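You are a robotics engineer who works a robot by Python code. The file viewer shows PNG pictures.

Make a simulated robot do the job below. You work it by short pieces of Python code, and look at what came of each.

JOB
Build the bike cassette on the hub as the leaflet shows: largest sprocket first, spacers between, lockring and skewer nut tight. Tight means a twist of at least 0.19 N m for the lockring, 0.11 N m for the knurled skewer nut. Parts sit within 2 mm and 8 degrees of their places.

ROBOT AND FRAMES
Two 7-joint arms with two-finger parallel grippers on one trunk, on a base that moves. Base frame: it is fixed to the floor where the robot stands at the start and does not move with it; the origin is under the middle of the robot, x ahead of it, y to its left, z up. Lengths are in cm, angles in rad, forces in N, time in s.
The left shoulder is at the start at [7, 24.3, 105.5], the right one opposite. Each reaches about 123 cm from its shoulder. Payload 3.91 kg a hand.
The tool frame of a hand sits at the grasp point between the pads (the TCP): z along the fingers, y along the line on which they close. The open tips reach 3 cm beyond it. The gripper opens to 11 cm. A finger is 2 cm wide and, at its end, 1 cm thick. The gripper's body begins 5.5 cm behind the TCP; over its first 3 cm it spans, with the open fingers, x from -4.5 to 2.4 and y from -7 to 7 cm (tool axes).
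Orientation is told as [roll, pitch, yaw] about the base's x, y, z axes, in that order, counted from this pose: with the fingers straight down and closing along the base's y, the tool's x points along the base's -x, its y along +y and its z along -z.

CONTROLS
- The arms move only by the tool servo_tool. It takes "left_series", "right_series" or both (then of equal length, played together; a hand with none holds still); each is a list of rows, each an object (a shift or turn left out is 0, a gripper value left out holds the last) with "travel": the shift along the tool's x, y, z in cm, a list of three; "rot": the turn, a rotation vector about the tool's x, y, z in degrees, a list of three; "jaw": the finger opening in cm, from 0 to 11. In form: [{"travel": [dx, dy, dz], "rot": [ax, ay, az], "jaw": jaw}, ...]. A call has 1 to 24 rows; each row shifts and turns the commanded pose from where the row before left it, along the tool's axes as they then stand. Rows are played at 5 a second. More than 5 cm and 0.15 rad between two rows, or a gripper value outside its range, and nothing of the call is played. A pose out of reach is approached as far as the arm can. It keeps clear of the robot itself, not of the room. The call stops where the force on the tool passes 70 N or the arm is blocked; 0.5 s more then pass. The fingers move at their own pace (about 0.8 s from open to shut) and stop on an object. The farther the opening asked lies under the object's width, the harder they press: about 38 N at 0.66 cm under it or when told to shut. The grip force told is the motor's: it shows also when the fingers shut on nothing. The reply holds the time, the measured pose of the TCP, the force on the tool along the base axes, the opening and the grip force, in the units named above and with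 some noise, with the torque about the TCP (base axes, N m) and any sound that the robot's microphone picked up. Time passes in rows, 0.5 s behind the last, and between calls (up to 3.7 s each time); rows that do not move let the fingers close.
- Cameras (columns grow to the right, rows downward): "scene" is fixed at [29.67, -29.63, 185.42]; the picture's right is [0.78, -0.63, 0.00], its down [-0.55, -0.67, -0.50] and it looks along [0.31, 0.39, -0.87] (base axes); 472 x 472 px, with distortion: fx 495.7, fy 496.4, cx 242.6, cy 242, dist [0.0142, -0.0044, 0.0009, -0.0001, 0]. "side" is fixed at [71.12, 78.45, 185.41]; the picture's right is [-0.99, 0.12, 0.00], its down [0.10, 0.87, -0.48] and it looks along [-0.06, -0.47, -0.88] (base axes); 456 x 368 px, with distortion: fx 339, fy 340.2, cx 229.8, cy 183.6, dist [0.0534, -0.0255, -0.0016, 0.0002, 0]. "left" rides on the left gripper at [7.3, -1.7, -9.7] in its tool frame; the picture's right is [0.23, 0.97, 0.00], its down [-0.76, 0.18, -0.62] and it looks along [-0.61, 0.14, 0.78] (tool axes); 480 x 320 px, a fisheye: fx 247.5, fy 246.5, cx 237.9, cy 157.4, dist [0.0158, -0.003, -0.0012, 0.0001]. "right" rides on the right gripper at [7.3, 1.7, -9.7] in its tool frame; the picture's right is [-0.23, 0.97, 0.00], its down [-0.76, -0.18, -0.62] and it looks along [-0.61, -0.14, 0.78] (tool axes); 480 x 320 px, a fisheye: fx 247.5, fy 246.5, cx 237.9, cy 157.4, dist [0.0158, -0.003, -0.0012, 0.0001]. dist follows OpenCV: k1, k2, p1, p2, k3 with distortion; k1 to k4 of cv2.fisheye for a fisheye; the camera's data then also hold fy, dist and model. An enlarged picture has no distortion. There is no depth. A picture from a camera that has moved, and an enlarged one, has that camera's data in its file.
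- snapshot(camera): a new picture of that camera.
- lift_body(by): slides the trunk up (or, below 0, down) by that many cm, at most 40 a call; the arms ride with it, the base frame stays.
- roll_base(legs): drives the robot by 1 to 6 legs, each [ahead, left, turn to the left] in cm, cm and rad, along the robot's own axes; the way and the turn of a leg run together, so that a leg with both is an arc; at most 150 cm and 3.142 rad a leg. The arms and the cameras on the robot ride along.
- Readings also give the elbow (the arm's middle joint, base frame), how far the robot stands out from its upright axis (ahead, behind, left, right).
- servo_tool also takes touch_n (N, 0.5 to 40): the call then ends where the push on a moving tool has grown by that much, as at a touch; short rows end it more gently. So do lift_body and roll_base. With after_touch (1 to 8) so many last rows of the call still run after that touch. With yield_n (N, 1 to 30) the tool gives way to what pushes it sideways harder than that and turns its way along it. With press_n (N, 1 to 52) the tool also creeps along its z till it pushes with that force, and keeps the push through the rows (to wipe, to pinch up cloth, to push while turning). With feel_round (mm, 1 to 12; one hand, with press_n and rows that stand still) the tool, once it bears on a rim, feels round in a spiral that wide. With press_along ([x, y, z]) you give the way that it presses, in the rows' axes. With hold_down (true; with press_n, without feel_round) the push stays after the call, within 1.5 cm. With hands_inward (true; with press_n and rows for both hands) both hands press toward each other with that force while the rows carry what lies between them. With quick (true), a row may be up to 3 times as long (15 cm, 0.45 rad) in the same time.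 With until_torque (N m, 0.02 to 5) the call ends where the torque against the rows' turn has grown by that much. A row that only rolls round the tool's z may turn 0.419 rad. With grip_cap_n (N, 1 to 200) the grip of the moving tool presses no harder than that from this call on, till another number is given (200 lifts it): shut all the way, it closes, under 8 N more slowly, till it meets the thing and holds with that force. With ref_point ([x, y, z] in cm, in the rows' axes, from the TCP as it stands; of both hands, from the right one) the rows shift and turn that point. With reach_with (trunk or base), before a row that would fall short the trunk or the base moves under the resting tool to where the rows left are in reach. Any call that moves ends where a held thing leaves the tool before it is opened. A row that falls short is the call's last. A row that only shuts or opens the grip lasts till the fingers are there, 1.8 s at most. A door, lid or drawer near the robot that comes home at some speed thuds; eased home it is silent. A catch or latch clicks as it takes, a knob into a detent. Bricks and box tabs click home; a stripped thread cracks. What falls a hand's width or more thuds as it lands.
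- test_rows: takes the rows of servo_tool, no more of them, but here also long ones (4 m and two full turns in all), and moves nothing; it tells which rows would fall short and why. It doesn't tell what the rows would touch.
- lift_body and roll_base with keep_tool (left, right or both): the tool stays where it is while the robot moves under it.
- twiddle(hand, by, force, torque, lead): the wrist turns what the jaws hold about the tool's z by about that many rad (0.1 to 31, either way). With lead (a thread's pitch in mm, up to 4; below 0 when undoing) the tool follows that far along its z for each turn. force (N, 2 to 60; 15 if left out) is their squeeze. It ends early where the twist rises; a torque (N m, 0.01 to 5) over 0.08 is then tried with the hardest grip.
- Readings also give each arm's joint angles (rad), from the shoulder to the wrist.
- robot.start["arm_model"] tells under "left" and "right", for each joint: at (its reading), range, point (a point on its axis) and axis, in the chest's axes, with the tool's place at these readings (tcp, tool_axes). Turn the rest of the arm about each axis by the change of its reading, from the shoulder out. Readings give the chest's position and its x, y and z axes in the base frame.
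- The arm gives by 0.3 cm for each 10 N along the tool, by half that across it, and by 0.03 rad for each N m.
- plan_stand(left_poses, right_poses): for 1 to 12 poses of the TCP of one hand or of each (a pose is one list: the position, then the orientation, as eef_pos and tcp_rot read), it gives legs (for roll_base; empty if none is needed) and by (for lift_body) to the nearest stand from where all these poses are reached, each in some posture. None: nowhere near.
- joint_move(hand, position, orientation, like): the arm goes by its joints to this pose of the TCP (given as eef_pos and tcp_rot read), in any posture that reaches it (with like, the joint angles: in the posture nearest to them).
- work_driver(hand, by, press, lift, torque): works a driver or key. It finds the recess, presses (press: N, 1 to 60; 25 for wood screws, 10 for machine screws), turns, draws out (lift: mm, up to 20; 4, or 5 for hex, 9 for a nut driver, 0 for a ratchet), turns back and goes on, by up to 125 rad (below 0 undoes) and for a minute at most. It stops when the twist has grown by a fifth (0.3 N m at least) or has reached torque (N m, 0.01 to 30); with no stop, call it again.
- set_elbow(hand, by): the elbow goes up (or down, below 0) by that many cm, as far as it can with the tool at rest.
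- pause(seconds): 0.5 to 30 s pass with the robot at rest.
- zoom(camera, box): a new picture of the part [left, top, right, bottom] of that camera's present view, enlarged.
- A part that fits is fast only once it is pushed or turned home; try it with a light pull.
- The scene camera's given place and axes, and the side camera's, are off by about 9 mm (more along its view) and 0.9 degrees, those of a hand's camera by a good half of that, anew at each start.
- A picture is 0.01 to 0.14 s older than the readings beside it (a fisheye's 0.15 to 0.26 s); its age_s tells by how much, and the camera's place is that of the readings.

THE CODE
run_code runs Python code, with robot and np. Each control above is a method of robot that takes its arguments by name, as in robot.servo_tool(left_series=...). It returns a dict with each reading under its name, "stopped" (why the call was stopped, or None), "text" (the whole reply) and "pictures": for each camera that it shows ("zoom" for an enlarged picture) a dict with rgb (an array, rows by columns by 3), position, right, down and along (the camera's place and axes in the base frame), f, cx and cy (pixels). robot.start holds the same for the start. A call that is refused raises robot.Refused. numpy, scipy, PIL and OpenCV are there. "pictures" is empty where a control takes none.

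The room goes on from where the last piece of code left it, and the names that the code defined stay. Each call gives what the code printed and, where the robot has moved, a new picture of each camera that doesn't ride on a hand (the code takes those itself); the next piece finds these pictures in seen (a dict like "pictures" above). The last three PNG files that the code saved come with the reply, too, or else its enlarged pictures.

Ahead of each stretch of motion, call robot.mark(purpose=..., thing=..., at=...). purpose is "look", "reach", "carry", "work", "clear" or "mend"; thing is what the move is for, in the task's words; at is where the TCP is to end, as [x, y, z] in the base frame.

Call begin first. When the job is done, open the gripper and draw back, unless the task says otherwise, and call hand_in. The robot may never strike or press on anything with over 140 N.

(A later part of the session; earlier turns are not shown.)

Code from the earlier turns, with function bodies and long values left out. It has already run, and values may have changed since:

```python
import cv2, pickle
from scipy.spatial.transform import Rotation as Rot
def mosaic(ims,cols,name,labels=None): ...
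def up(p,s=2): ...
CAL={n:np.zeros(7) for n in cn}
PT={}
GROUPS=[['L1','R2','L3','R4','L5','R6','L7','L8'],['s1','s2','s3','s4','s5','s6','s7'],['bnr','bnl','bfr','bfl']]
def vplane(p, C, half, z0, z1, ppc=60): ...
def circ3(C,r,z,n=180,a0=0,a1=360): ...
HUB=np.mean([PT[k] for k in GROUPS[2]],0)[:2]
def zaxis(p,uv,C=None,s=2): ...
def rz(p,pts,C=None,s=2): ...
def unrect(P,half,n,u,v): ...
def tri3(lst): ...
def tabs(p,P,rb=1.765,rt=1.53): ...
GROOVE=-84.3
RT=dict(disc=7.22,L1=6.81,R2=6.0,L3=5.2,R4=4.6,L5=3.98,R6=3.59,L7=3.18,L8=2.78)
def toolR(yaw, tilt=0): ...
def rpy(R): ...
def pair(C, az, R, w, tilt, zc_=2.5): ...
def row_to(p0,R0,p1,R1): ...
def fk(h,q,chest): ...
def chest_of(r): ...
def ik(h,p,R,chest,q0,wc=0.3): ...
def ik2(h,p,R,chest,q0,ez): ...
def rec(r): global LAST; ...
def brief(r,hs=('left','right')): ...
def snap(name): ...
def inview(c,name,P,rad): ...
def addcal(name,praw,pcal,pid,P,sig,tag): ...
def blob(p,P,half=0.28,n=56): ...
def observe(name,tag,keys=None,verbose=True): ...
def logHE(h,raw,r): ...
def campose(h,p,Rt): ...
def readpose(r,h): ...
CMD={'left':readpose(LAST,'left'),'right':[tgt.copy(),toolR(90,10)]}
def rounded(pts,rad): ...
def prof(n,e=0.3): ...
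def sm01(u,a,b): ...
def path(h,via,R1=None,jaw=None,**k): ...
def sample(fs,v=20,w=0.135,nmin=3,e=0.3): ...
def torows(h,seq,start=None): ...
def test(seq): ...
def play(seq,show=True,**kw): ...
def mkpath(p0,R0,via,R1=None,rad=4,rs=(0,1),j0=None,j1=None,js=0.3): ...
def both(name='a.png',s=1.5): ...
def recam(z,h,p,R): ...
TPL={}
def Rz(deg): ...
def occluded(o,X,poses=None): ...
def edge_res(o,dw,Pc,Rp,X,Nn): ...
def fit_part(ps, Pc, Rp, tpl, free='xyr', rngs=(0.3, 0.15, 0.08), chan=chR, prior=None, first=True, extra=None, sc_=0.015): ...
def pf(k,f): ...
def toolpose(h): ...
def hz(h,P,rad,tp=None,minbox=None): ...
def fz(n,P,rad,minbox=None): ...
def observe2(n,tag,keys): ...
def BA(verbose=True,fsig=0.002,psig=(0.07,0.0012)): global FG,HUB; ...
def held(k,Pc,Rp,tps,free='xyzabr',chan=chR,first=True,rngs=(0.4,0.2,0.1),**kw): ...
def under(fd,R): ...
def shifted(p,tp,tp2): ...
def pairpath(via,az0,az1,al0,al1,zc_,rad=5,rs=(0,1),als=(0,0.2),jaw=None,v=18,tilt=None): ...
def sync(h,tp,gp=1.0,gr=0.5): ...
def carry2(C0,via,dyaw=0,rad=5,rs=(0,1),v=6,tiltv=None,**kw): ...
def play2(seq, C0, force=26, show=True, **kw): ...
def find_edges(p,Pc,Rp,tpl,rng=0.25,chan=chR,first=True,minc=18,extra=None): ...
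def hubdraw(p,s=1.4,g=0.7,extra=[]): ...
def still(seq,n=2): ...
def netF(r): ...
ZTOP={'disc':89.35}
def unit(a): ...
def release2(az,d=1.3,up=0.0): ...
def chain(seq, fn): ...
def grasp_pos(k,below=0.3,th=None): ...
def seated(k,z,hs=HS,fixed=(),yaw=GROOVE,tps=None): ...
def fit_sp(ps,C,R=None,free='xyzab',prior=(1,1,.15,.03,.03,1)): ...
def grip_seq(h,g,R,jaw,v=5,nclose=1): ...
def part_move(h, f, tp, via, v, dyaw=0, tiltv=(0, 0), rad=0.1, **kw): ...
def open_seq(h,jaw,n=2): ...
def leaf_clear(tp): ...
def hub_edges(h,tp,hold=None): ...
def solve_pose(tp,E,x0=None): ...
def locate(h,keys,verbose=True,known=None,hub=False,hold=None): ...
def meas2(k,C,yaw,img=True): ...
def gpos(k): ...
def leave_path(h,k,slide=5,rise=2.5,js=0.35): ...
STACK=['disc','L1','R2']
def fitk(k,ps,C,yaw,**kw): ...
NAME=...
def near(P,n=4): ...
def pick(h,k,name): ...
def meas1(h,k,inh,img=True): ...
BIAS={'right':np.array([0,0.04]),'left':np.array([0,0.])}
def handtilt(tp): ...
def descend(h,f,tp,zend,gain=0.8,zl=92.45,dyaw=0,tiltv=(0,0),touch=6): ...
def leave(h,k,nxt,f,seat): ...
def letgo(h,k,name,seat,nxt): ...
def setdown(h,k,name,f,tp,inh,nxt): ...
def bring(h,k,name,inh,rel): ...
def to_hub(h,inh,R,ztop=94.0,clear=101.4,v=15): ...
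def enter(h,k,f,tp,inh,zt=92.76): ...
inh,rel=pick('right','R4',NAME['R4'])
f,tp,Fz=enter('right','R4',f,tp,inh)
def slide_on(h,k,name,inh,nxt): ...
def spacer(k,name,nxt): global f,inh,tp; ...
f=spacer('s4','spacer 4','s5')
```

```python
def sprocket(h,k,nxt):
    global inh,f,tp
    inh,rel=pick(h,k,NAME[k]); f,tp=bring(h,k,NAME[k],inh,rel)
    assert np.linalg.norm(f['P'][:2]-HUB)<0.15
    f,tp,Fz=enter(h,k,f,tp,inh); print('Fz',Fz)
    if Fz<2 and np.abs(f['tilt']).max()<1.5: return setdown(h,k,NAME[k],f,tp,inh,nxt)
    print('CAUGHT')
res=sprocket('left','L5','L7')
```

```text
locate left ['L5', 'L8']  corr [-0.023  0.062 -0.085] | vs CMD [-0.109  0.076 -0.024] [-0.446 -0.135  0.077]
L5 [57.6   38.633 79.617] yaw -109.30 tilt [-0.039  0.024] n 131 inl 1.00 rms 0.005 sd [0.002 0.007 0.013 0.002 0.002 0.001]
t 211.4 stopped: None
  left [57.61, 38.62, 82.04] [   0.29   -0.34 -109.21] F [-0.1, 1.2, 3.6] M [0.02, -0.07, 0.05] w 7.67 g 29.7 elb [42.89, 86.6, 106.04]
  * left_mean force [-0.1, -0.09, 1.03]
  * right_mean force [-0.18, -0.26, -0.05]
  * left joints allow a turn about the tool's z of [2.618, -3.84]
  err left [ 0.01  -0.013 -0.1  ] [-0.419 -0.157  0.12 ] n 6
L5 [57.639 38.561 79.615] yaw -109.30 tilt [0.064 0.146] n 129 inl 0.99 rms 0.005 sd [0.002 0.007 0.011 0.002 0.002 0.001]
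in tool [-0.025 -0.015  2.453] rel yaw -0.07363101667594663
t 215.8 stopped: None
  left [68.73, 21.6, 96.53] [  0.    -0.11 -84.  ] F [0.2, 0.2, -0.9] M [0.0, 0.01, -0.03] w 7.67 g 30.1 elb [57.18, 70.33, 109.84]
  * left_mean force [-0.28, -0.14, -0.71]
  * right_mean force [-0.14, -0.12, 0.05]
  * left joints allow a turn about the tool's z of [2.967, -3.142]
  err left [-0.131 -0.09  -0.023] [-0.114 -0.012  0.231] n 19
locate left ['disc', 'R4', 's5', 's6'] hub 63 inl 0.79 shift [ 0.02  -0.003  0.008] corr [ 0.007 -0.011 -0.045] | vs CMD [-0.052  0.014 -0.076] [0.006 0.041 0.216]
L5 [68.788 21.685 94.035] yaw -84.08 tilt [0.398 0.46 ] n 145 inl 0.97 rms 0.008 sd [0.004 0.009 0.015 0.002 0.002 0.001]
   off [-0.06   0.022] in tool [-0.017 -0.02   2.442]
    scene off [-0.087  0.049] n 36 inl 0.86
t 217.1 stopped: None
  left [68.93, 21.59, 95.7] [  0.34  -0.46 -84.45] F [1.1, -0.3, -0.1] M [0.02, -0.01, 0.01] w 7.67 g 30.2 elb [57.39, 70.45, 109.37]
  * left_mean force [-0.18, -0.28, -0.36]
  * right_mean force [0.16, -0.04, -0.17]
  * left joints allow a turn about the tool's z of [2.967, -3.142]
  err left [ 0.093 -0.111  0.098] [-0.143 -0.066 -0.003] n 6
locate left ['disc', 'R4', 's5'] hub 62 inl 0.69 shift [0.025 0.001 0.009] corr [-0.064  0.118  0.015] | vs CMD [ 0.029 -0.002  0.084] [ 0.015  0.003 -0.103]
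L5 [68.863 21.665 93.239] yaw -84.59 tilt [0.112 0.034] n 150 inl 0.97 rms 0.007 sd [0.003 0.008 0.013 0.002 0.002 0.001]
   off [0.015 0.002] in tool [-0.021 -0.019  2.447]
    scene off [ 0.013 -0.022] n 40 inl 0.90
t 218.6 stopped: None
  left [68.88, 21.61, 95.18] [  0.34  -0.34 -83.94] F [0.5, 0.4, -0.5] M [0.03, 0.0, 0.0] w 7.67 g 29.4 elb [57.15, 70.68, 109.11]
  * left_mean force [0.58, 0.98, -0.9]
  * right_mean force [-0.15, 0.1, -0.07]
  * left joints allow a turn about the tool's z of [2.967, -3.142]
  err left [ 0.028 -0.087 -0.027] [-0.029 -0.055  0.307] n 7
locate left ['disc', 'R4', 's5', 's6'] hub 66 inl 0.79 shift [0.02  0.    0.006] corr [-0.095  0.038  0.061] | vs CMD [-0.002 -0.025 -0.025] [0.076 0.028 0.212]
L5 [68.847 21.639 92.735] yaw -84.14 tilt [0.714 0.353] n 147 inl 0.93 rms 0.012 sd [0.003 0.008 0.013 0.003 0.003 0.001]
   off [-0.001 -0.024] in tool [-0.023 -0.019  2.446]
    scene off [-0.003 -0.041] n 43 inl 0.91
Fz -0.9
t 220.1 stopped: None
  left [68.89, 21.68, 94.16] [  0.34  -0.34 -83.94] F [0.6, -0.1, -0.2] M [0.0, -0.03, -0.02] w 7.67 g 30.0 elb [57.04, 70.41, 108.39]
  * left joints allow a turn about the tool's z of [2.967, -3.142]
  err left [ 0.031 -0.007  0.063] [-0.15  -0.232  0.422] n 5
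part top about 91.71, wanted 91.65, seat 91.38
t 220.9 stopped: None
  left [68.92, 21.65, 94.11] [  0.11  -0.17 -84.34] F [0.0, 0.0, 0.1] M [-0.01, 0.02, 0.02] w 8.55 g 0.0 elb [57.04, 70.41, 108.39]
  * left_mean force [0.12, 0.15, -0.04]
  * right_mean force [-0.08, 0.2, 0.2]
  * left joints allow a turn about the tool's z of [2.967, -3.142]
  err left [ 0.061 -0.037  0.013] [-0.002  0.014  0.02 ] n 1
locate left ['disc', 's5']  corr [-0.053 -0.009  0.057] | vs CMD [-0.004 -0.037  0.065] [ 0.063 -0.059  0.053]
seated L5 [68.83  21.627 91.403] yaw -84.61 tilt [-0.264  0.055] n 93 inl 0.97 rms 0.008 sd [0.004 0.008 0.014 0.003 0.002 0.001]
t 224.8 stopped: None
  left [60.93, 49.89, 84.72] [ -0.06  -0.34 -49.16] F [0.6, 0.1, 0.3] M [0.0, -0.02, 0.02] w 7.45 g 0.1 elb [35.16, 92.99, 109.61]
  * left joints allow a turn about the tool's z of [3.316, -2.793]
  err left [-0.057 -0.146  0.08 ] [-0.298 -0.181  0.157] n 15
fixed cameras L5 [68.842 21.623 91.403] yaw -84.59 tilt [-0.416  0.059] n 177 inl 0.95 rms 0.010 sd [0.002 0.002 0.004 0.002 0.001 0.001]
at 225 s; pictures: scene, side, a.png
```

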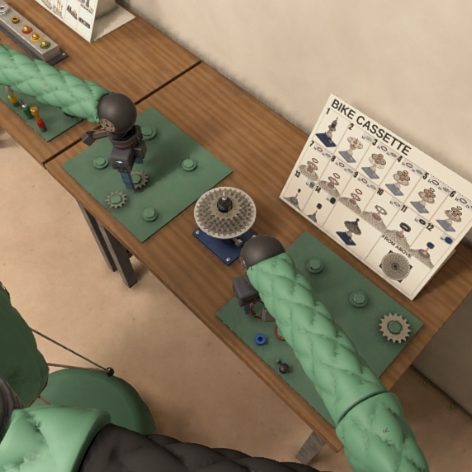

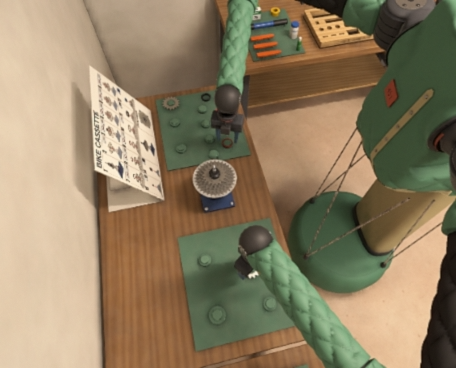

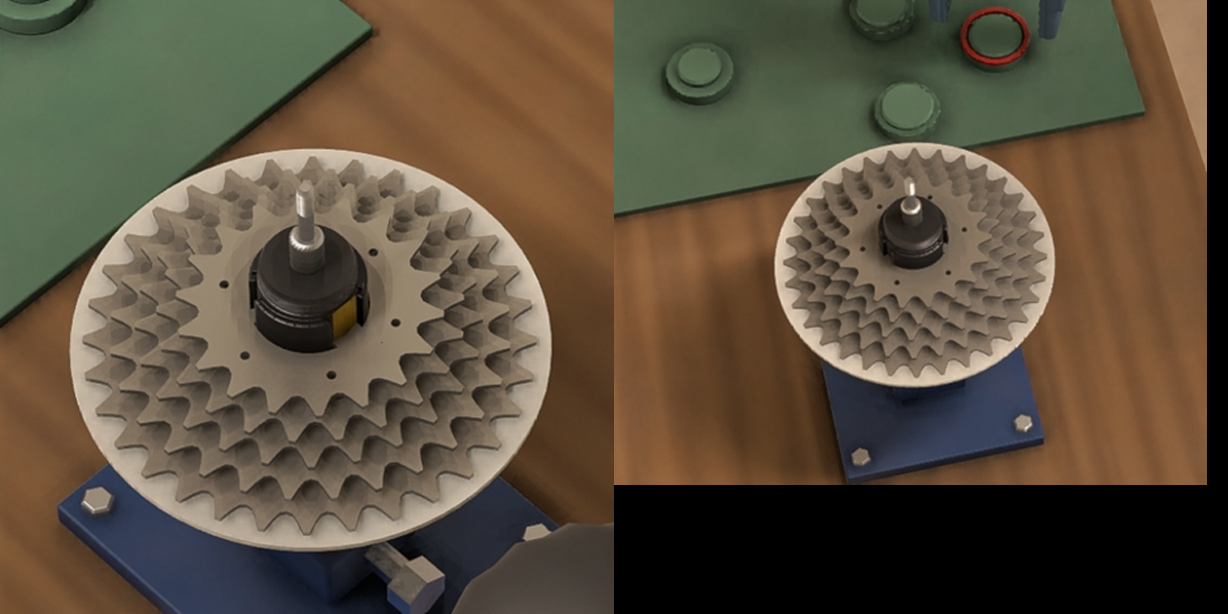

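```python
res=spacer('s5','spacer 5','R6')
```

```text
locate right ['s5', 's6']  corr [-0.002  0.055  0.012] | vs CMD [-0.014  0.058 -0.144] [-0.2   -0.164  0.159]
s5 [62.152  1.088 79.733] yaw 0.00 tilt [-0.147 -0.031] n 120 inl 0.99 rms 0.006 sd [0.006 0.008 0.02  0.004 0.004]
t 226.9 stopped: None
  right [62.2, 1.05, 82.31] [ 0.   -0.06 72.02] F [0.1, 0.3, 1.8] M [0.03, 0.03, 0.0] w 4.03 g 20.9 elb [44.78, -44.02, 117.05]
  * left_mean force [0.02, -0.05, -0.08]
  * right_mean force [-0.09, 0.05, 0.2]
  * right joints allow a turn about the tool's z of [2.967, -3.142]
  err right [ 0.048 -0.038  0.12 ] [ 0.054 -0.018  0.021] n 6
s5 [62.198  1.088 79.868] yaw 0.00 tilt [-0.302 -0.437] n 102 inl 0.90 rms 0.006 sd [0.007 0.011 0.022 0.004 0.004]
in tool [0.047 0.007 2.443] rel yaw -72.03847549951459
t 231.6 stopped: None
  right [68.96, 21.67, 96.5] [-0.11 -0.06 72.02] F [-0.3, 0.3, 0.1] M [0.02, 0.0, 0.0] w 4.03 g 20.9 elb [58.95, -27.36, 123.23]
  * left_mean force [-0.02, 0.16, -0.06]
  * right_mean force [-0.05, 0.17, -0.11]
  * right joints allow a turn about the tool's z of [2.793, -3.142]
  err right [ 0.091 -0.036 -0.043] [ 0.019 -0.127  0.021] n 19
locate right ['disc', 'L5', 'L8'] hub 65 inl 0.89 shift [ 0.021 -0.009 -0.01 ] corr [-0.029  0.076  0.064] | vs CMD [ 0.112 -0.012  0.09 ] [ 0.035 -0.     0.026]
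s5 [68.954 21.633 94.241] yaw 0.01 tilt [-0.66  -1.208] n 95 inl 0.80 rms 0.010 sd [0.008 0.013 0.026 0.006 0.005]
   off [ 0.106 -0.03 ] in tool [0.067 0.006 2.392]
    scene off [ 0.076 -0.07 ] n 41 inl 0.98
t 232.9 stopped: None
  right [68.89, 21.56, 95.6] [-0.11  0.06 72.02] F [0.5, -0.9, 0.6] M [-0.04, 0.02, -0.02] w 4.03 g 20.8 elb [58.83, -27.17, 122.32]
  * left_mean force [0.5, -0.24, 0.45]
  * right_mean force [0.01, 0.45, -0.19]
  * right joints allow a turn about the tool's z of [2.793, -3.142]
  err right [-0.017 -0.156 -0.062] [-0.065 -0.091  0.021] n 6
locate right ['disc', 'L5', 'L8'] hub 56 inl 0.57 shift [ 0.022 -0.022 -0.032] corr [-0.04   0.065  0.008] | vs CMD [-0.049 -0.025 -0.112] [0.102 0.026 0.033]
s5 [68.831 21.647 93.115] yaw 0.00 tilt [-0.28  -0.442] n 94 inl 0.73 rms 0.007 sd [0.008 0.011 0.023 0.004 0.004]
   off [-0.017 -0.016] in tool [0.052 0.01  2.434]
    scene off [-0.006  0.011] n 38 inl 0.95
t 234.5 stopped: None
  right [68.98, 21.67, 94.59] [ 0.    0.06 72.14] F [-2.6, -0.3, 0.7] M [-0.01, 0.05, 0.02] w 4.03 g 20.7 elb [59.2, -27.16, 122.34]
  * right joints allow a turn about the tool's z of [2.793, -3.142]
  err right [ 0.11  -0.036  0.025] [0.016 0.033 0.135] n 6
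part top about 92.15, wanted 92.13, seat 91.68
t 235.3 stopped: None
  right [68.95, 21.7, 94.61] [ 0.06  0.17 72.08] F [0.3, -0.6, 0.7] M [0.01, -0.02, 0.04] w 4.92 g 0.1 elb [59.2, -27.16, 122.34]
  * left_mean force [-0.04, -0.11, -0.4]
  * right_mean force [-0.59, -0.06, -0.25]
  * right joints allow a turn about the tool's z of [2.793, -3.142]
  err right [ 0.08  -0.006  0.045] [-0.075  0.123  0.078] n 1
locate right ['disc', 'L5', 'L8']  corr [ 0.004 -0.021  0.077] | vs CMD [0.058 0.003 0.169] [0.014 0.136 0.064]
seated s5 [68.839 21.659 91.681] yaw 0.00 tilt [-0.  0.] n 79 inl 0.78 rms 0.010 sd [0.006 0.007 0.017]
t 240.4 stopped: None
  right [82.74, -21.79, 84.48] [ 0.11  0.06 71.62] F [0.5, 1.0, 0.6] M [-0.01, -0.01, 0.01] w 8.19 g 0.1 elb [41.4, -46.92, 119.83]
  * right joints allow a turn about the tool's z of [3.665, -2.269]
  err right [-0.005 -0.093 -0.16 ] [-0.019  0.127 -0.299] n 22
fixed cameras s5 [68.854 21.664 91.659] yaw 0.00 tilt [-0.  0.] n 144 inl 0.91 rms 0.013 sd [0.002 0.002 0.004]
fixed cameras L5 [68.843 21.626 91.385] yaw -84.66 tilt [-0.498  0.004] n 181 inl 0.79 rms 0.011 sd [0.002 0.003 0.004 0.002 0.001 0.001]
at 240 s; pictures: scene, side, a.png
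```

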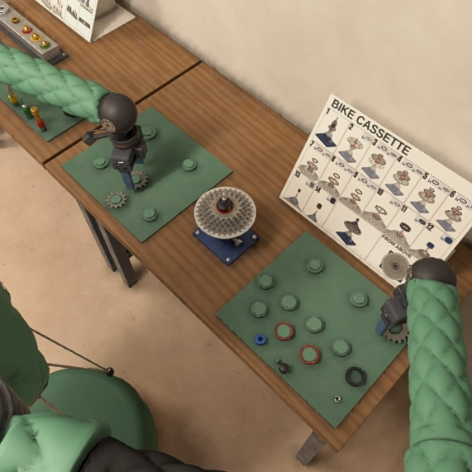

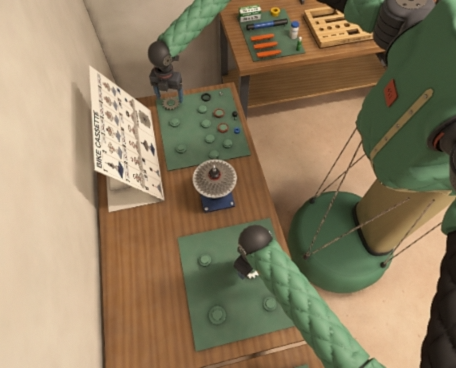

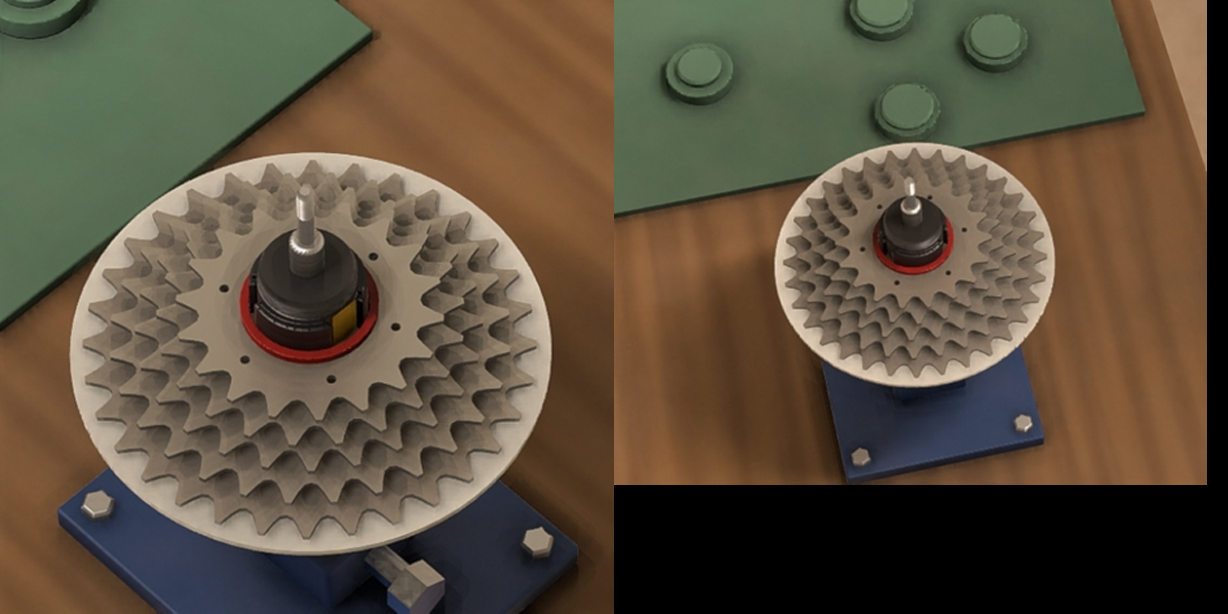

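```python
DB={'right':np.array([-0.04,-0.01]),'left':np.zeros(2)}
def descend(h,f,tp,zend,gain=0.6,zl=92.45,dyaw=0,tiltv=(0,0),touch=7):
    C=f['P']; c=C[:2]+gain*(HUB-C[:2]); sync(h,tp,1,0); p,R=CMD[h]
    Q=Rz(dyaw)@Rot.from_rotvec(np.radians([*tiltv,0])).as_matrix()
    zs=[max(zend,C[2]-0.05),max(zend,C[2]-0.13)]
    while zs[-1]>zend+1e-6: zs.append(max(zend,zs[-1]-(0.2 if zs[-1]>zl else 0.4)))
    return play({h:[(np.array([*(c+DB[h]*min(1,(C[2]-z)/0.6)),z])+Q@(p-C),Q@R,None) for z in zs]},touch_n=touch)
res=sprocket('right','R6','s6')
```

```text
locate right ['R6', 's7', 's6']  corr [-0.037 -0.166  0.019] | vs CMD [-0.016 -0.295 -0.164] [ 0.02   0.06  -0.253]
R6 [ 82.74  -21.697  79.639] yaw -74.34 tilt [-0.091 -0.076] n 121 inl 1.00 rms 0.006 sd [0.006 0.009 0.019 0.003 0.003 0.001]
t 242.7 stopped: None
  right [82.73, -21.64, 82.1] [ 0.11 -0.46 72.25] F [0.1, 0.0, -0.1] M [0.02, 0.0, -0.02] w 6.76 g 22.4 elb [41.59, -46.46, 118.68]
  * left_mean force [-0.02, -0.12, 0.04]
  * right_mean force [0.18, 0.16, 0.23]
  * right joints allow a turn about the tool's z of [3.665, -2.269]
  err right [-0.01   0.057 -0.04 ] [ 0.471 -0.032  0.332] n 6
R6 [ 82.669 -21.738  79.678] yaw -74.32 tilt [0.534 0.233] n 117 inl 1.00 rms 0.008 sd [0.006 0.009 0.016 0.002 0.003 0.001]
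in tool [ 0.131 -0.001  2.417] rel yaw -146.52011500323448
t 249.5 stopped: None
  right [68.85, 21.89, 96.75] [ 0.06 -0.29 62.22] F [-0.1, 0.5, -0.1] M [-0.04, 0.01, 0.02] w 6.76 g 22.4 elb [59.05, -26.98, 123.41]
  * left_mean force [0.03, -0.1, -0.46]
  * right_mean force [-0.14, -0.38, -0.23]
  * right joints allow a turn about the tool's z of [2.618, -3.316]
  err right [-0.058  0.111  0.233] [ 0.28  -0.083  0.003] n 28
locate right ['disc', 'L5', 'L7', 'L8'] hub 68 inl 0.85 shift [ 0.012 -0.007 -0.002] corr [ 0.021  0.028 -0.015] | vs CMD [-0.091  0.146  0.122] [ 0.325 -0.019 -0.108]
R6 [68.75  21.816 94.242] yaw -84.42 tilt [0.355 0.293] n 160 inl 0.98 rms 0.009 sd [0.007 0.007 0.015 0.003 0.003 0.001]
   off [-0.098  0.153] in tool [0.14  0.002 2.397]
    scene off [-0.105  0.155] n 74 inl 0.91
    side off [-0.082  0.188] n 33 inl 0.82
t 251.0 stopped: None
  right [68.88, 21.72, 95.45] [-0.34 -0.23 62.28] F [-1.2, 0.0, -0.1] M [-0.01, 0.0, -0.03] w 6.76 g 22.6 elb [59.08, -27.31, 122.67]
  * left_mean force [-0.21, 0.59, -0.17]
  * right_mean force [-0.02, 0.14, -0.47]
  * right joints allow a turn about the tool's z of [2.618, -3.316]
  err right [ 0.004 -0.109 -0.107] [ 0.292 -0.206 -0.057] n 7
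locate right ['disc', 'L8'] hub 60 inl 0.63 shift [-0.    -0.041 -0.056] corr [-0.066 -0.052 -0.042] | vs CMD [-0.058 -0.1   -0.163] [ 0.317 -0.218 -0.209]
R6 [68.774 21.614 92.986] yaw -84.39 tilt [ 0.229 -0.091] n 148 inl 0.97 rms 0.007 sd [0.006 0.007 0.014 0.003 0.003 0.001]
   off [-0.074 -0.05 ] in tool [ 0.133 -0.001  2.408]
    scene off [-0.027  0.015] n 80 inl 0.97
    side off [-0.044 -0.034] n 37 inl 0.84
t 252.5 stopped: None
  right [68.85, 21.81, 95.42] [-0.4  -0.06 62.74] F [-0.8, 0.9, 2.0] M [-0.04, 0.02, -0.01] w 6.76 g 22.1 elb [59.15, -27.03, 122.52]
  * left_mean force [-0.41, -0.26, 0.05]
  * right_mean force [-0.09, -0.13, 2.95]
  * right joints allow a turn about the tool's z of [2.618, -3.316]
  err right [-0.034  0.037  0.252] [ 0.114 -0.176  0.34 ] n 7
locate right ['disc', 'L8'] hub 56 inl 0.64 shift [ 0.013 -0.027 -0.03 ] corr [-0.039  0.012  0.052] | vs CMD [-0.011  0.06   0.281] [ 0.176 -0.176  0.231]
R6 [68.829 21.714 93.04 ] yaw -83.88 tilt [ 0.127 -0.04 ] n 140 inl 0.98 rms 0.008 sd [0.007 0.007 0.015 0.003 0.003 0.001]
   off [-0.019  0.05 ] in tool [ 0.131 -0.001  2.409]
    scene off [0.008 0.081] n 78 inl 0.97
    side off [-0.     0.074] n 39 inl 0.79
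Fz 2.95
CAUGHT
at 253 s; pictures: scene, side, a.png
```

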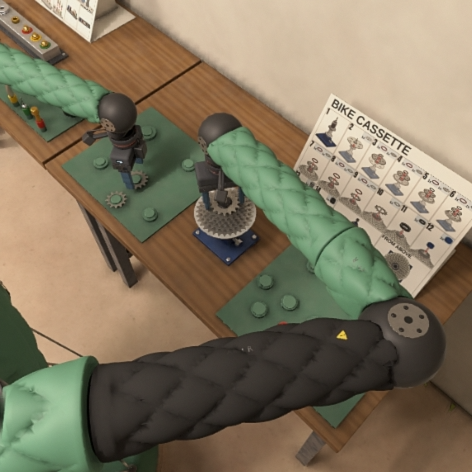

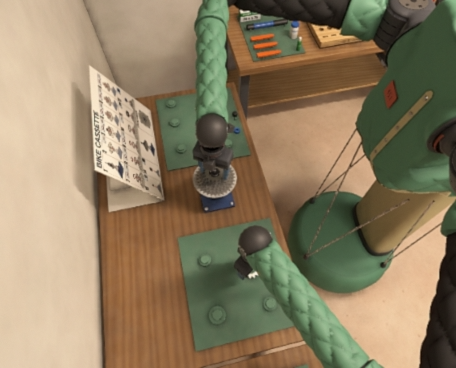

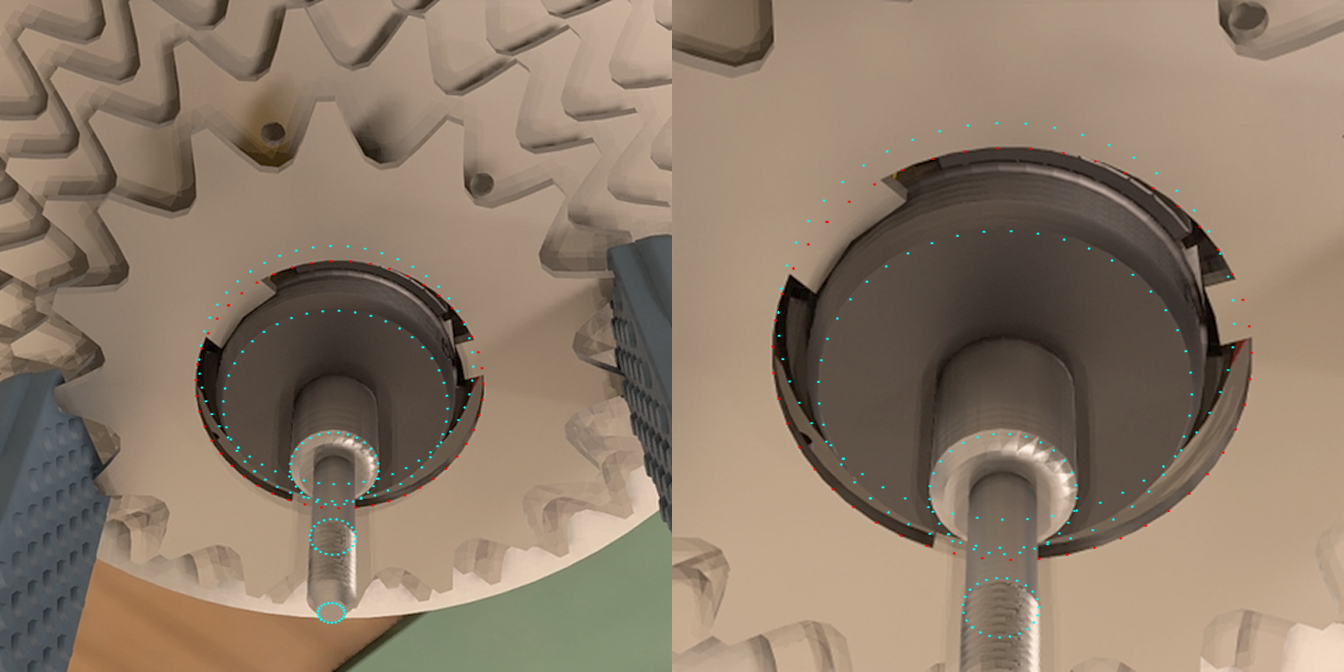

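```python
p,R=CMD['right']
r=play({'right':[(p+[0,-0.08*u,0],R,None) for u in(0.5,1,1,1)]}); f,tp=meas1('right','R6',inh)
if r['right_mean force'][2]<1.5 and f['P'][2]<92.93 and np.abs(f['tilt']).max()<2: res=setdown('right','R6',NAME['R6'],f,tp,inh,'s6')
```

```text
t 253.4 stopped: None
  right [68.88, 21.73, 95.28] [-0.29 -0.11 62.62] F [-0.2, -0.6, 0.0] M [0.03, -0.01, 0.01] w 6.76 g 22.3 elb [59.22, -27.2, 122.56]
  * left_mean force [0.23, 0.41, -0.51]
  * right_mean force [-0.18, 0.03, 0.13]
  * right joints allow a turn about the tool's z of [2.618, -3.316]
  err right [-0.004  0.037  0.112] [ 0.217 -0.101  0.225] n 4
locate right ['disc', 'L8'] hub 60 inl 0.63 shift [ 0.014 -0.029 -0.03 ] corr [-0.018 -0.023 -0.014] | vs CMD [-0.013  0.05   0.12 ] [ 0.202 -0.161  0.25 ]
R6 [68.829 21.624 92.878] yaw -83.87 tilt [ 0.19  -0.064] n 147 inl 0.98 rms 0.009 sd [0.006 0.007 0.014 0.003 0.003 0.001]
   off [-0.019 -0.039] in tool [ 0.13  -0.002  2.41 ]
    scene off [-0.    -0.046] n 81 inl 0.98
    side off [-0.003 -0.021] n 39 inl 0.79
t 254.7 stopped: None
  right [68.81, 21.66, 94.64] [-0.29 -0.29 62.22] F [1.2, 2.1, -0.5] M [0.06, -0.01, 0.03] w 6.76 g 22.2 elb [59.29, -27.29, 122.12]
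  * right joints allow a turn about the tool's z of [2.618, -3.316]
  err right [-0.043 -0.095  0.074] [ 0.34  -0.403  0.127] n 5
part top about 92.22, wanted 92.16, seat 91.85
t 255.5 stopped: None
  right [68.85, 21.66, 94.59] [-0.29 -0.17 62.22] F [0.7, 1.0, -0.2] M [0.0, 0.0, -0.01] w 7.66 g 0.0 elb [59.29, -27.29, 122.12]
  * left_mean force [-0.06, 0.08, -0.23]
  * right_mean force [0.51, 0.43, -0.28]
  * right joints allow a turn about the tool's z of [2.618, -3.316]
  err right [-0.003 -0.095  0.024] [ 0.239 -0.349  0.127] n 1
locate right ['disc', 'L8']  corr [-0.015  0.05   0.027] | vs CMD [ 0.018 -0.042 -0.011] [ 0.132 -0.337  0.035]
seated R6 [68.817 21.621 91.853] yaw -84.55 tilt [-0.53  -0.087] n 93 inl 0.98 rms 0.008 sd [0.008 0.009 0.019 0.003 0.003 0.001]
t 258.9 stopped: None
  right [63.02, -6.55, 84.77] [ 0.    0.06 71.91] F [0.0, 0.0, 0.3] M [0.01, 0.0, 0.01] w 5.37 g 0.2 elb [39.22, -48.54, 119.55]
  * right joints allow a turn about the tool's z of [3.142, -2.793]
  err right [ 0.112 -0.078  0.08 ] [-0.054  0.018 -0.094] n 15
fixed cameras R6 [68.838 21.619 91.858] yaw -84.48 tilt [-0.383 -0.063] n 180 inl 0.94 rms 0.011 sd [0.003 0.003 0.004 0.002 0.002 0.001]
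at 259 s; pictures: scene, side, a.png
```

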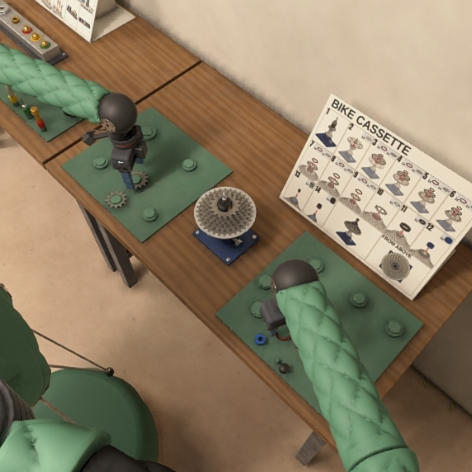

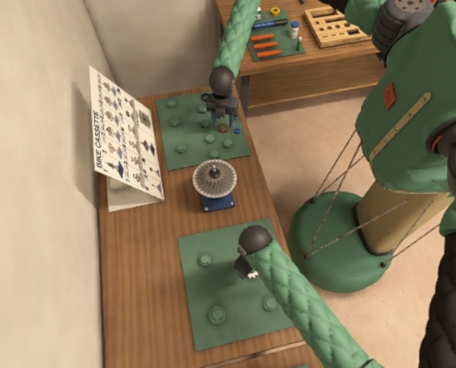

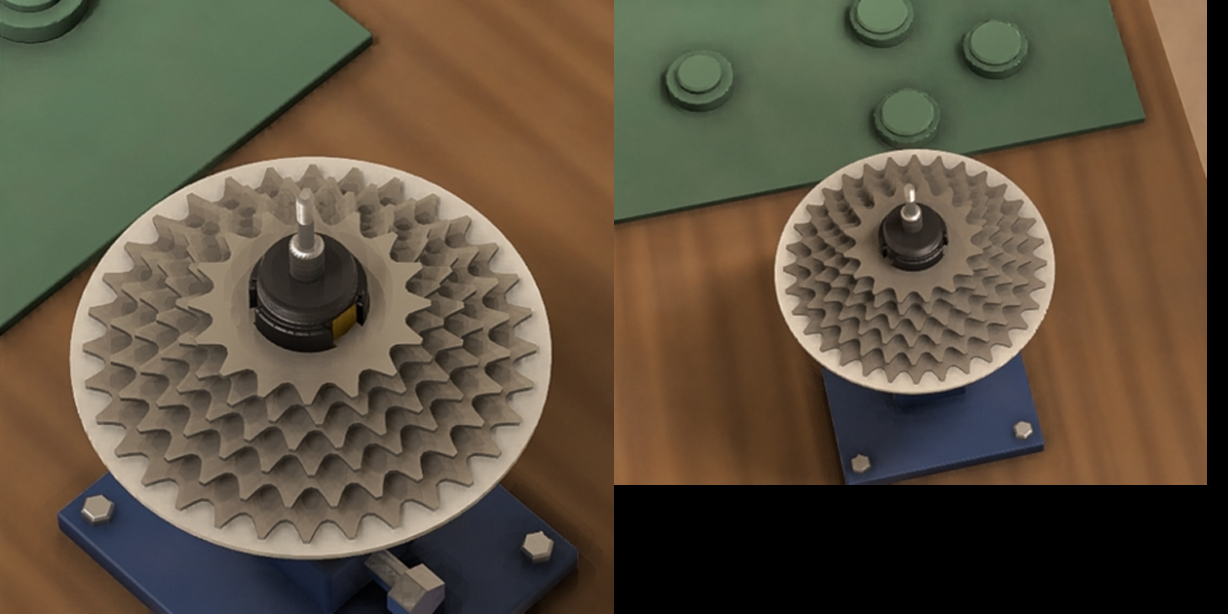

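```python
def meas1(h,k,inh,img=True):
    tp=toolpose(h); C=tp[0]+tp[1]@inh; sp=k in GROUPS[1]
    tp=locate(h,['disc']+STACK[-1:]+near(np.array([*HUB,79])+(20 if h=='right' else -20)*np.array([0,1,0]),3),hub=True,hold=(C,RT[k])); C=tp[0]+tp[1]@inh
    ps=[hz(h,C,RT[k]+.35,tp)]
    if RT[k]>3: ps.append(hz(h,C,2.2,tp))
    f=fitk(k,ps,C,GROOVE); pf(k,f); print('   off',f['P'][:2]-HUB,'in tool',tp[1].T@(f['P']-tp[0])); more=[]
    for n in('scene','side'):
        try:
            p=fz(n,C,RT[k]+.4)
            f2=fit_sp([p],f['P'],free='xy') if sp else fit_part([p],f['P'],f['R'],TPL[k],'xy',chan=None,rngs=(0.2,0.1))
            if f2 and f2['n']>30 and f2['inl']>0.8 and np.linalg.norm(f2['P']-f['P'])<0.15: print('   ',n,'off',f2['P'][:2]-HUB,'n %d inl %.2f'%(f2['n'],f2['inl'])); more.append(f2['P'])
        except Exception as e: pass
    if more:
        d=0.55*(np.mean(more,0)-f['P']); f['P']=f['P']+d; tp=[tp[0]+d,tp[1]]; print('    blended',f['P'][:2]-HUB)
    if img:
        bore=f['P']+circ3((0,0),1.772,0,50)@f['R'].T
        mosaic([hubdraw(p,extra=[bore]) for p in ps],len(ps),'a.png')
    return f,tp
def gpos(k): return np.array([*PT[k][:2],{'s7':82.35,'s6':82.25,'L8':82.22}.get(k,82.19 if k in GROUPS[1] else 82.14)])
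MARG={'s6':0.14,'s7':0.07,'L8':0.1}
def setdown(h,k,name,f,tp,inh,nxt):
    top=ZTOP[STACK[-1]]; sp=k in GROUPS[1]; seat=top+(0.283 if sp else 0.463); zend=max(top+MARG.get(k,0.18)+3-inh[2],seat+0.02)
    robot.mark(purpose='carry',thing=name,at=[*HUB,zend+inh[2]])
    r=descend(h,f,tp,zend,dyaw=0 if sp else 0.5*(GROOVE-f['yaw']),tiltv=-0.6*handtilt(tp))
    F=np.array(r[h+'_wrist_force']); z=r[h+'_eef_pos'][2]-inh[2]; print('part top about %.2f, wanted %.2f, seat %.2f'%(z,zend,seat))
    if r['stopped'] or z>zend+0.25 or F[2]>4: print('HELD UP'); return None
    return letgo(h,k,name,seat,nxt)
res=spacer('s6','spacer 6','s7')
```

```text
locate right ['s6', 's7']  corr [-0.055  0.08   0.026] | vs CMD [0.11  0.008 0.112] [ 0.003 -0.016  0.052]
s6 [62.909 -6.477 79.733] yaw 0.00 tilt [-0.138 -0.125] n 120 inl 1.00 rms 0.005 sd [0.006 0.009 0.022 0.004 0.004]
t 260.8 stopped: None
  right [62.82, -6.64, 82.14] [ 0.11  0.06 71.91] F [0.6, -0.1, 0.3] M [0.06, 0.0, 0.0] w 4.02 g 18.4 elb [39.76, -48.11, 118.43]
  * left_mean force [-0.23, -0.21, 0.14]
  * right_mean force [0.22, -0.35, -0.47]
  * right joints allow a turn about the tool's z of [3.142, -2.967]
  err right [-0.089 -0.163 -0.11 ] [-0.019  0.127 -0.094] n 6
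s6 [62.872 -6.458 79.752] yaw -0.00 tilt [-0.225  0.009] n 102 inl 1.00 rms 0.005 sd [0.007 0.01  0.021 0.004 0.004]
in tool [-0.113  0.001  2.447] rel yaw -71.99454722295836
t 265.1 stopped: None
  right [68.66, 21.48, 96.38] [ 0.11  0.17 72.02] F [0.8, 0.9, 0.0] M [0.01, 0.01, -0.02] w 4.02 g 18.2 elb [59.15, -27.31, 123.43]
  * left_mean force [-0.09, 0.32, -0.09]
  * right_mean force [0.05, -0.1, 0.23]
  * right joints allow a turn about the tool's z of [2.793, -3.142]
  err right [-0.154 -0.076 -0.167] [-0.128  0.162  0.021] n 21
locate right ['disc', 'R6', 'L8'] hub 67 inl 0.91 shift [ 0.022 -0.014 -0.016] corr [-0.009  0.055 -0.   ] | vs CMD [-0.154  0.02  -0.103] [-0.083  0.171  0.037]
s6 [68.69  21.685 93.981] yaw 0.00 tilt [-0.222 -0.106] n 94 inl 0.80 rms 0.009 sd [0.008 0.013 0.025 0.005 0.004]
   off [-0.158  0.021] in tool [-0.119 -0.001  2.463]
    scene off [-0.156 -0.005] n 37 inl 1.00
    blended [-0.157  0.007]
t 266.2 stopped: None
  right [68.87, 21.62, 95.63] [ 0.11  0.17 71.91] F [0.0, -0.5, -0.3] M [0.0, -0.03, -0.01] w 4.02 g 18.8 elb [59.01, -26.93, 123.1]
  * left_mean force [0.32, -0.35, 0.27]
  * right_mean force [0.44, -0.12, 0.01]
  * right joints allow a turn about the tool's z of [2.793, -3.142]
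  err right [ 0.105  0.066 -0.103] [-0.186  0.282 -0.094] n 5
locate right ['disc', 'R6', 'L8'] hub 56 inl 0.82 shift [ 0.023 -0.019 -0.019] corr [-0.001 -0.052  0.098] | vs CMD [0.099 0.01  0.013] [-0.128  0.316  0.001]
s6 [68.887 21.658 93.311] yaw -0.00 tilt [-0.45  0.03] n 97 inl 0.73 rms 0.008 sd [0.007 0.012 0.024 0.004 0.004]
   off [ 0.039 -0.006] in tool [-0.102  0.001  2.435]
    scene off [0.028 0.009] n 37 inl 1.00
    blended [0.033 0.003]
t 267.9 stopped: None
  right [68.71, 21.38, 94.94] [ 0.   -0.34 72.14] F [0.4, 0.4, -0.3] M [-0.03, 0.02, -0.01] w 4.02 g 18.4 elb [58.85, -26.98, 122.95]
  * right joints allow a turn about the tool's z of [2.793, -3.142]
  err right [-0.084 -0.178 -0.045] [0.227 0.131 0.136] n 6
part top about 92.49, wanted 92.55, seat 92.14
t 268.7 stopped: None
  right [68.75, 21.4, 94.91] [ 0.   -0.23 72.14] F [0.3, -0.9, 0.3] M [-0.03, 0.0, 0.0] w 5.42 g 0.0 elb [58.85, -26.98, 122.95]
  * left_mean force [-0.22, 0.19, -0.05]
  * right_mean force [0.31, 0.37, 0.25]
  * right joints allow a turn about the tool's z of [2.793, -3.142]
  err right [-0.044 -0.158 -0.075] [0.118 0.167 0.136] n 1
locate right ['disc', 'R6', 'L8']  corr [-0.03   0.078  0.091] | vs CMD [-0.005 -0.024 -0.035] [0.105 0.142 0.069]
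seated s6 [68.83  21.654 92.167] yaw 0.00 tilt [-0.  0.] n 83 inl 0.76 rms 0.009 sd [0.006 0.007 0.016]
t 273.2 stopped: None
  right [63.77, -13.99, 84.99] [ 0.11 -0.34 72.14] F [-1.3, 0.8, 0.3] M [0.0, 0.01, -0.01] w 5.42 g 0.0 elb [33.08, -51.4, 120.14]
  * right joints allow a turn about the tool's z of [3.316, -2.618]
  err right [0.107 0.047 0.14 ] [0.362 0.003 0.136] n 18
fixed cameras s6 [68.846 21.687 92.114] yaw 0.00 tilt [-0.  0.] n 162 inl 0.94 rms 0.014 sd [0.002 0.002 0.003]
fixed cameras R6 [68.821 21.622 91.841] yaw -84.30 tilt [-0.41  -0.063] n 182 inl 0.77 rms 0.012 sd [0.003 0.003 0.004 0.002 0.002 0.001]
at 273 s; pictures: scene, side, a.png
```

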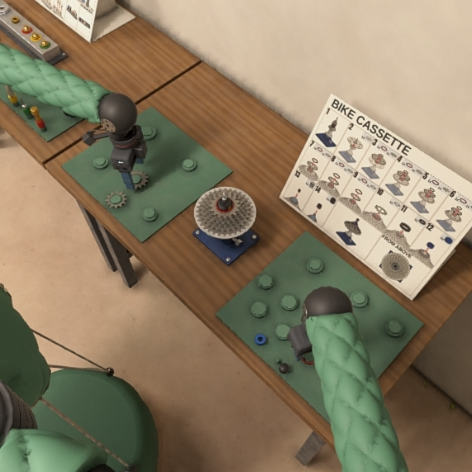

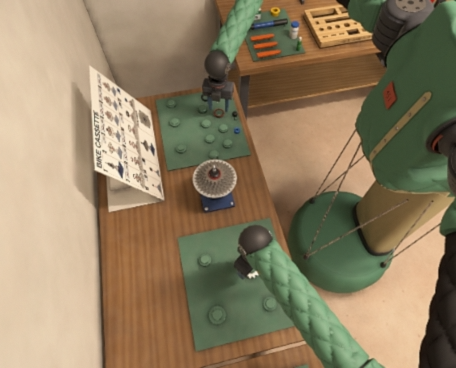

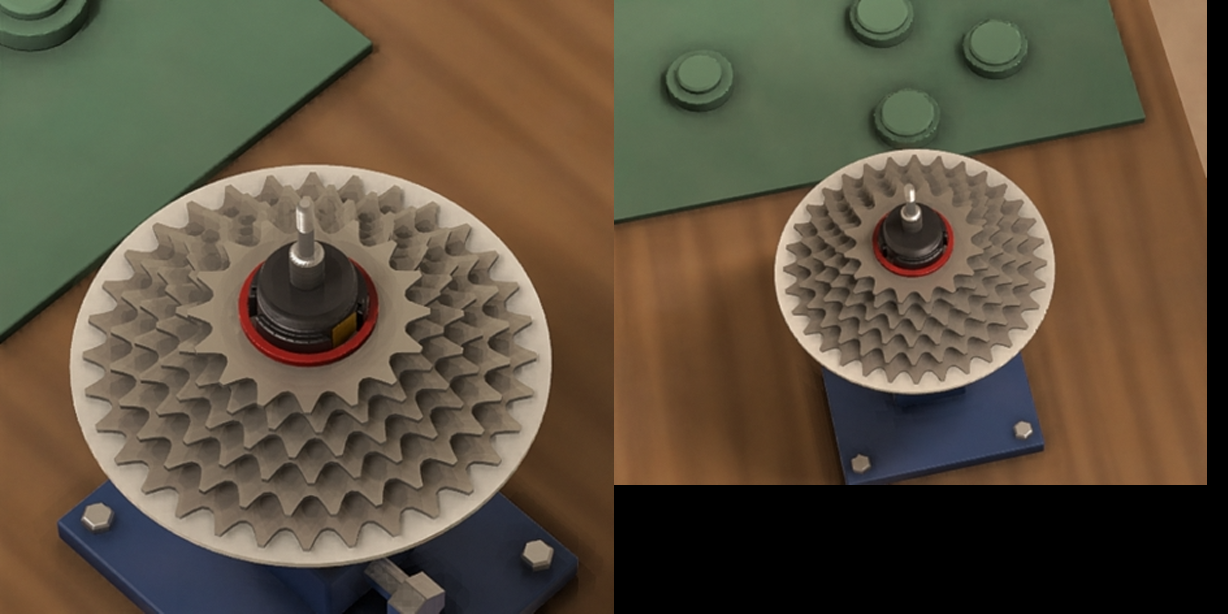

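```python
res=sprocket('left','L7','L8')
```

```text
locate left ['L7', 'L8']  corr [0.007 0.088 0.05 ] | vs CMD [ 0.08  -0.134 -0.059] [-0.26  -0.112  0.131]
L7 [60.99  50.033 79.627] yaw -49.32 tilt [-0.06  -0.025] n 111 inl 1.00 rms 0.006 sd [0.007 0.006 0.018 0.004 0.003 0.001]
t 275.6 stopped: None
  left [60.94, 49.95, 82.14] [ -0.11  -0.06 -49.05] F [-1.3, -0.4, 4.1] M [0.0, -0.02, -0.02] w 6.04 g 29.9 elb [35.12, 92.7, 108.36]
  * left_mean force [-0.17, -0.17, 0.55]
  * right_mean force [-0.05, 0.09, 0.22]
  * left joints allow a turn about the tool's z of [3.316, -2.793]
  err left [-0.05  -0.083  0.   ] [-0.118  0.049  0.272] n 6
L7 [60.968 49.956 79.729] yaw -49.23 tilt [-0.298  0.356] n 109 inl 0.99 rms 0.005 sd [0.007 0.007 0.015 0.003 0.003 0.001]
in tool [ 0.037 -0.014  2.512] rel yaw -0.1311649074372383
t 280.3 stopped: None
  left [68.72, 21.58, 96.75] [  0.17   0.11 -84.17] F [0.8, -0.2, -0.7] M [-0.02, -0.01, 0.02] w 6.04 g 29.3 elb [57.65, 70.83, 110.05]
  * left_mean force [0.19, -0.04, -0.16]
  * right_mean force [-0.06, -0.02, -0.18]
  * left joints allow a turn about the tool's z of [2.967, -3.142]
  err left [-0.145 -0.048  0.138] [ 0.131 -0.159  0.001] n 22
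locate left ['disc'] hub 62 inl 0.85 shift [ 0.029  0.014 -0.015] corr [-0.027  0.04  -0.059] | vs CMD [-0.097 -0.058  0.026] [ 0.082 -0.051 -0.037]
L7 [68.749 21.618 94.141] yaw -84.33 tilt [0.25  0.336] n 150 inl 0.93 rms 0.008 sd [0.003 0.008 0.013 0.003 0.003 0.001]
   off [-0.099 -0.045] in tool [ 0.046 -0.016  2.497]
    scene off [-0.125 -0.108] n 35 inl 0.89
    blended [-0.113 -0.08 ]
t 281.7 stopped: None
  left [68.82, 21.56, 95.57] [  0.4   -0.11 -84.17] F [0.1, -0.2, -0.2] M [-0.03, 0.02, 0.02] w 6.04 g 29.7 elb [57.43, 70.61, 109.33]
  * left_mean force [-0.24, -0.11, -0.26]
  * right_mean force [0.16, -0.18, -0.2]
  * left joints allow a turn about the tool's z of [2.967, -3.142]
  err left [-0.002 -0.039 -0.087] [ 0.102 -0.176 -0.025] n 6
locate left ['disc'] hub 60 inl 0.47 shift [ 0.019  0.02  -0.018] corr [-0.018  0.051 -0.044] | vs CMD [ 0.038  0.07  -0.095] [-0.051 -0.135 -0.045]
L7 [68.859 21.697 93.056] yaw -84.35 tilt [-0.135  0.124] n 144 inl 0.99 rms 0.007 sd [0.003 0.008 0.013 0.003 0.003 0.001]
   off [0.011 0.034] in tool [ 0.04  -0.014  2.506]
    scene off [ 0.011 -0.032] n 34 inl 0.97
    blended [ 0.011 -0.003]
t 283.1 stopped: None
  left [68.77, 21.58, 95.29] [  0.4   -0.11 -84.17] F [0.1, 0.2, 0.8] M [0.05, 0.03, 0.01] w 6.04 g 29.1 elb [57.85, 70.67, 109.24]
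  * left_mean force [-0.34, -0.35, -0.03]
  * right_mean force [-0.14, -0.22, 0.51]
  * left joints allow a turn about the tool's z of [2.967, -3.142]
  err left [-0.081 -0.055  0.024] [ 0.102 -0.176 -0.062] n 7
locate left ['disc'] hub 68 inl 0.60 shift [ 0.02   0.019 -0.016] corr [0.006 0.073 0.024] | vs CMD [-0.008  0.035  0.11 ] [-0.032 -0.12  -0.048]
L7 [68.843 21.695 92.865] yaw -84.30 tilt [-0.11   0.149] n 153 inl 0.96 rms 0.010 sd [0.003 0.009 0.013 0.003 0.003 0.001]
   off [-0.005  0.031] in tool [ 0.035 -0.012  2.511]
    scene off [-0.023 -0.025] n 36 inl 1.00
    blended [-0.015  0.001]
Fz -0.03
t 284.1 stopped: None
  left [68.94, 21.63, 95.13] [ -0.17   0.17 -84.28] F [-0.5, 0.1, -0.1] M [0.0, 0.05, 0.01] w 6.04 g 29.1 elb [57.45, 70.65, 109.13]
  * left joints allow a turn about the tool's z of [2.967, -3.142]
  err left [ 0.089 -0.004  0.095] [ 0.205  0.211 -0.178] n 4
part top about 92.62, wanted 92.52, seat 92.32
t 285.1 stopped: None
  left [68.91, 21.65, 95.12] [  0.17  -0.17 -84.17] F [0.3, -0.1, 0.0] M [0.01, 0.0, 0.01] w 6.94 g 0.0 elb [57.66, 70.54, 108.98]
  * left_mean force [-0.19, -0.11, 0.17]
  * right_mean force [-0.07, -0.36, -0.13]
  * left joints allow a turn about the tool's z of [2.967, -3.142]
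  err left [0.059 0.016 0.085] [-0.102 -0.166 -0.064] n 1
locate left ['disc']  corr [-0.114  0.061 -0.099] | vs CMD [-0.036  0.094 -0.098] [-0.062 -0.162 -0.109]
seated L7 [68.865 21.704 92.341] yaw -84.27 tilt [-0.367 -0.049] n 79 inl 0.92 rms 0.012 sd [0.006 0.013 0.023 0.004 0.004 0.002]
t 288.7 stopped: None
  left [53.43, 47.83, 84.85] [  -0.11    0.11 -109.09] F [1.0, 0.0, 0.0] M [0.0, 0.04, 0.02] w 6.67 g 0.2 elb [34.33, 93.87, 110.49]
  * left joints allow a turn about the tool's z of [2.443, -3.665]
  err left [0.055 0.065 0.13 ] [0.146 0.071 0.234] n 16
fixed cameras L7 [68.885 21.678 92.311] yaw -84.24 tilt [-0.332 -0.074] n 171 inl 0.91 rms 0.011 sd [0.003 0.003 0.005 0.002 0.002 0.001]
at 289 s; pictures: scene, side, a.png
```

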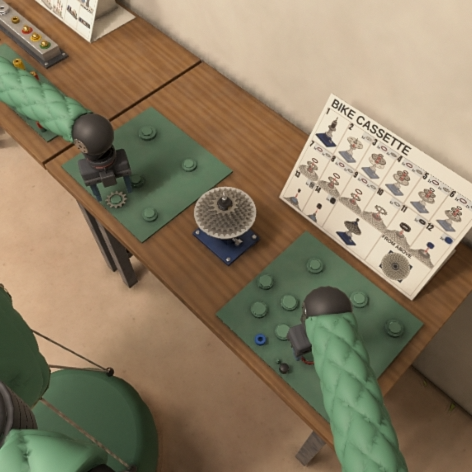

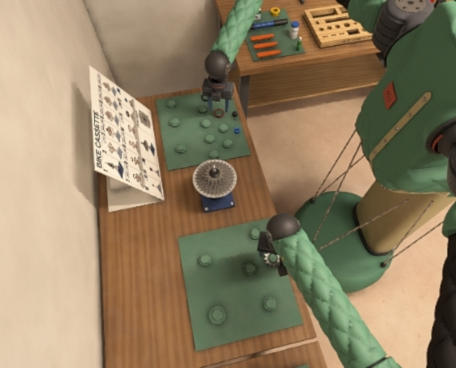

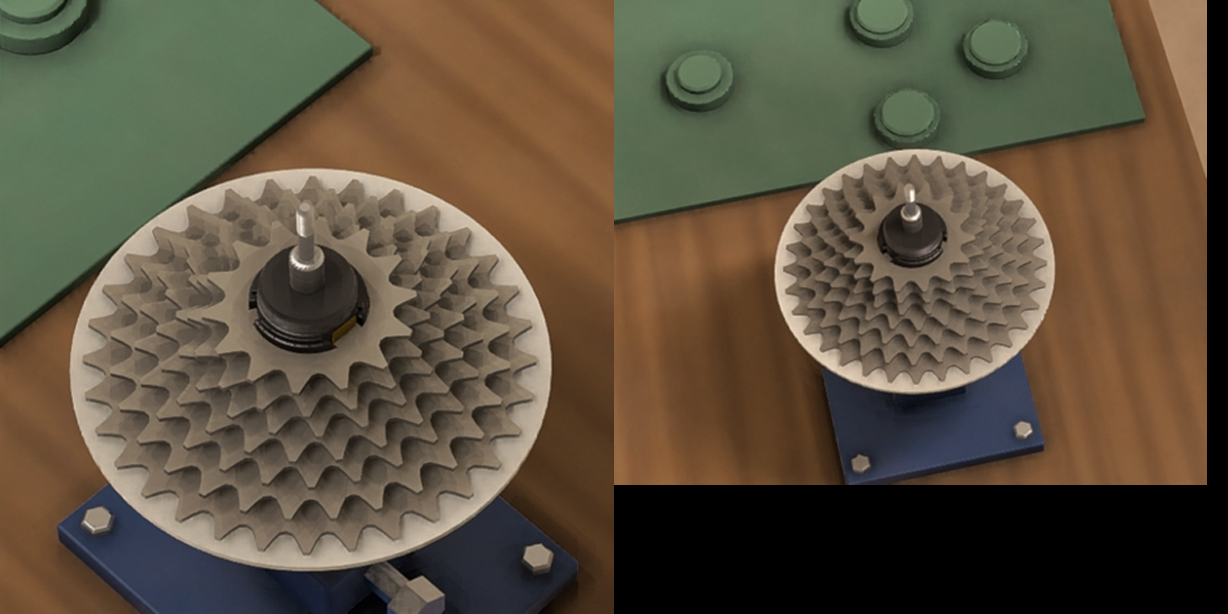

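```python
SM={'lock':np.array([68.0,-23.5,79.6]),'cap':np.array([57.6,-4.2,79.6]),'spring':np.array([61.6,-24.3,79.6]),'nut':np.array([57.2,-12.2,79.6])}
ims=[];lab=[]
Z={}
for k,P in SM.items():
    for n in('scene','side'):
        p=fz(n,P,3); Z[k,n]=p; ims.append(cv2.resize(up(p,1),(380,380),interpolation=cv2.INTER_CUBIC)); lab.append(k+' '+n)
mosaic(ims,4,'a.png',lab)
both('b.png')
print(CAL.keys(), [ (k,np.shape(p['rgb'])) for k,p in Z.items()])
```

```text
dict_keys(['scene', 'side', 'left', 'right']) [(('lock', 'scene'), (472, 472, 3)), (('lock', 'side'), (373, 456, 3)), (('cap', 'scene'), (472, 472, 3)), (('cap', 'side'), (373, 456, 3)), (('spring', 'scene'), (472, 472, 3)), (('spring', 'side'), (373, 456, 3)), (('nut', 'scene'), (472, 472, 3)), (('nut', 'side'), (373, 456, 3))]
at 289 s; pictures: a.png, b.png
```

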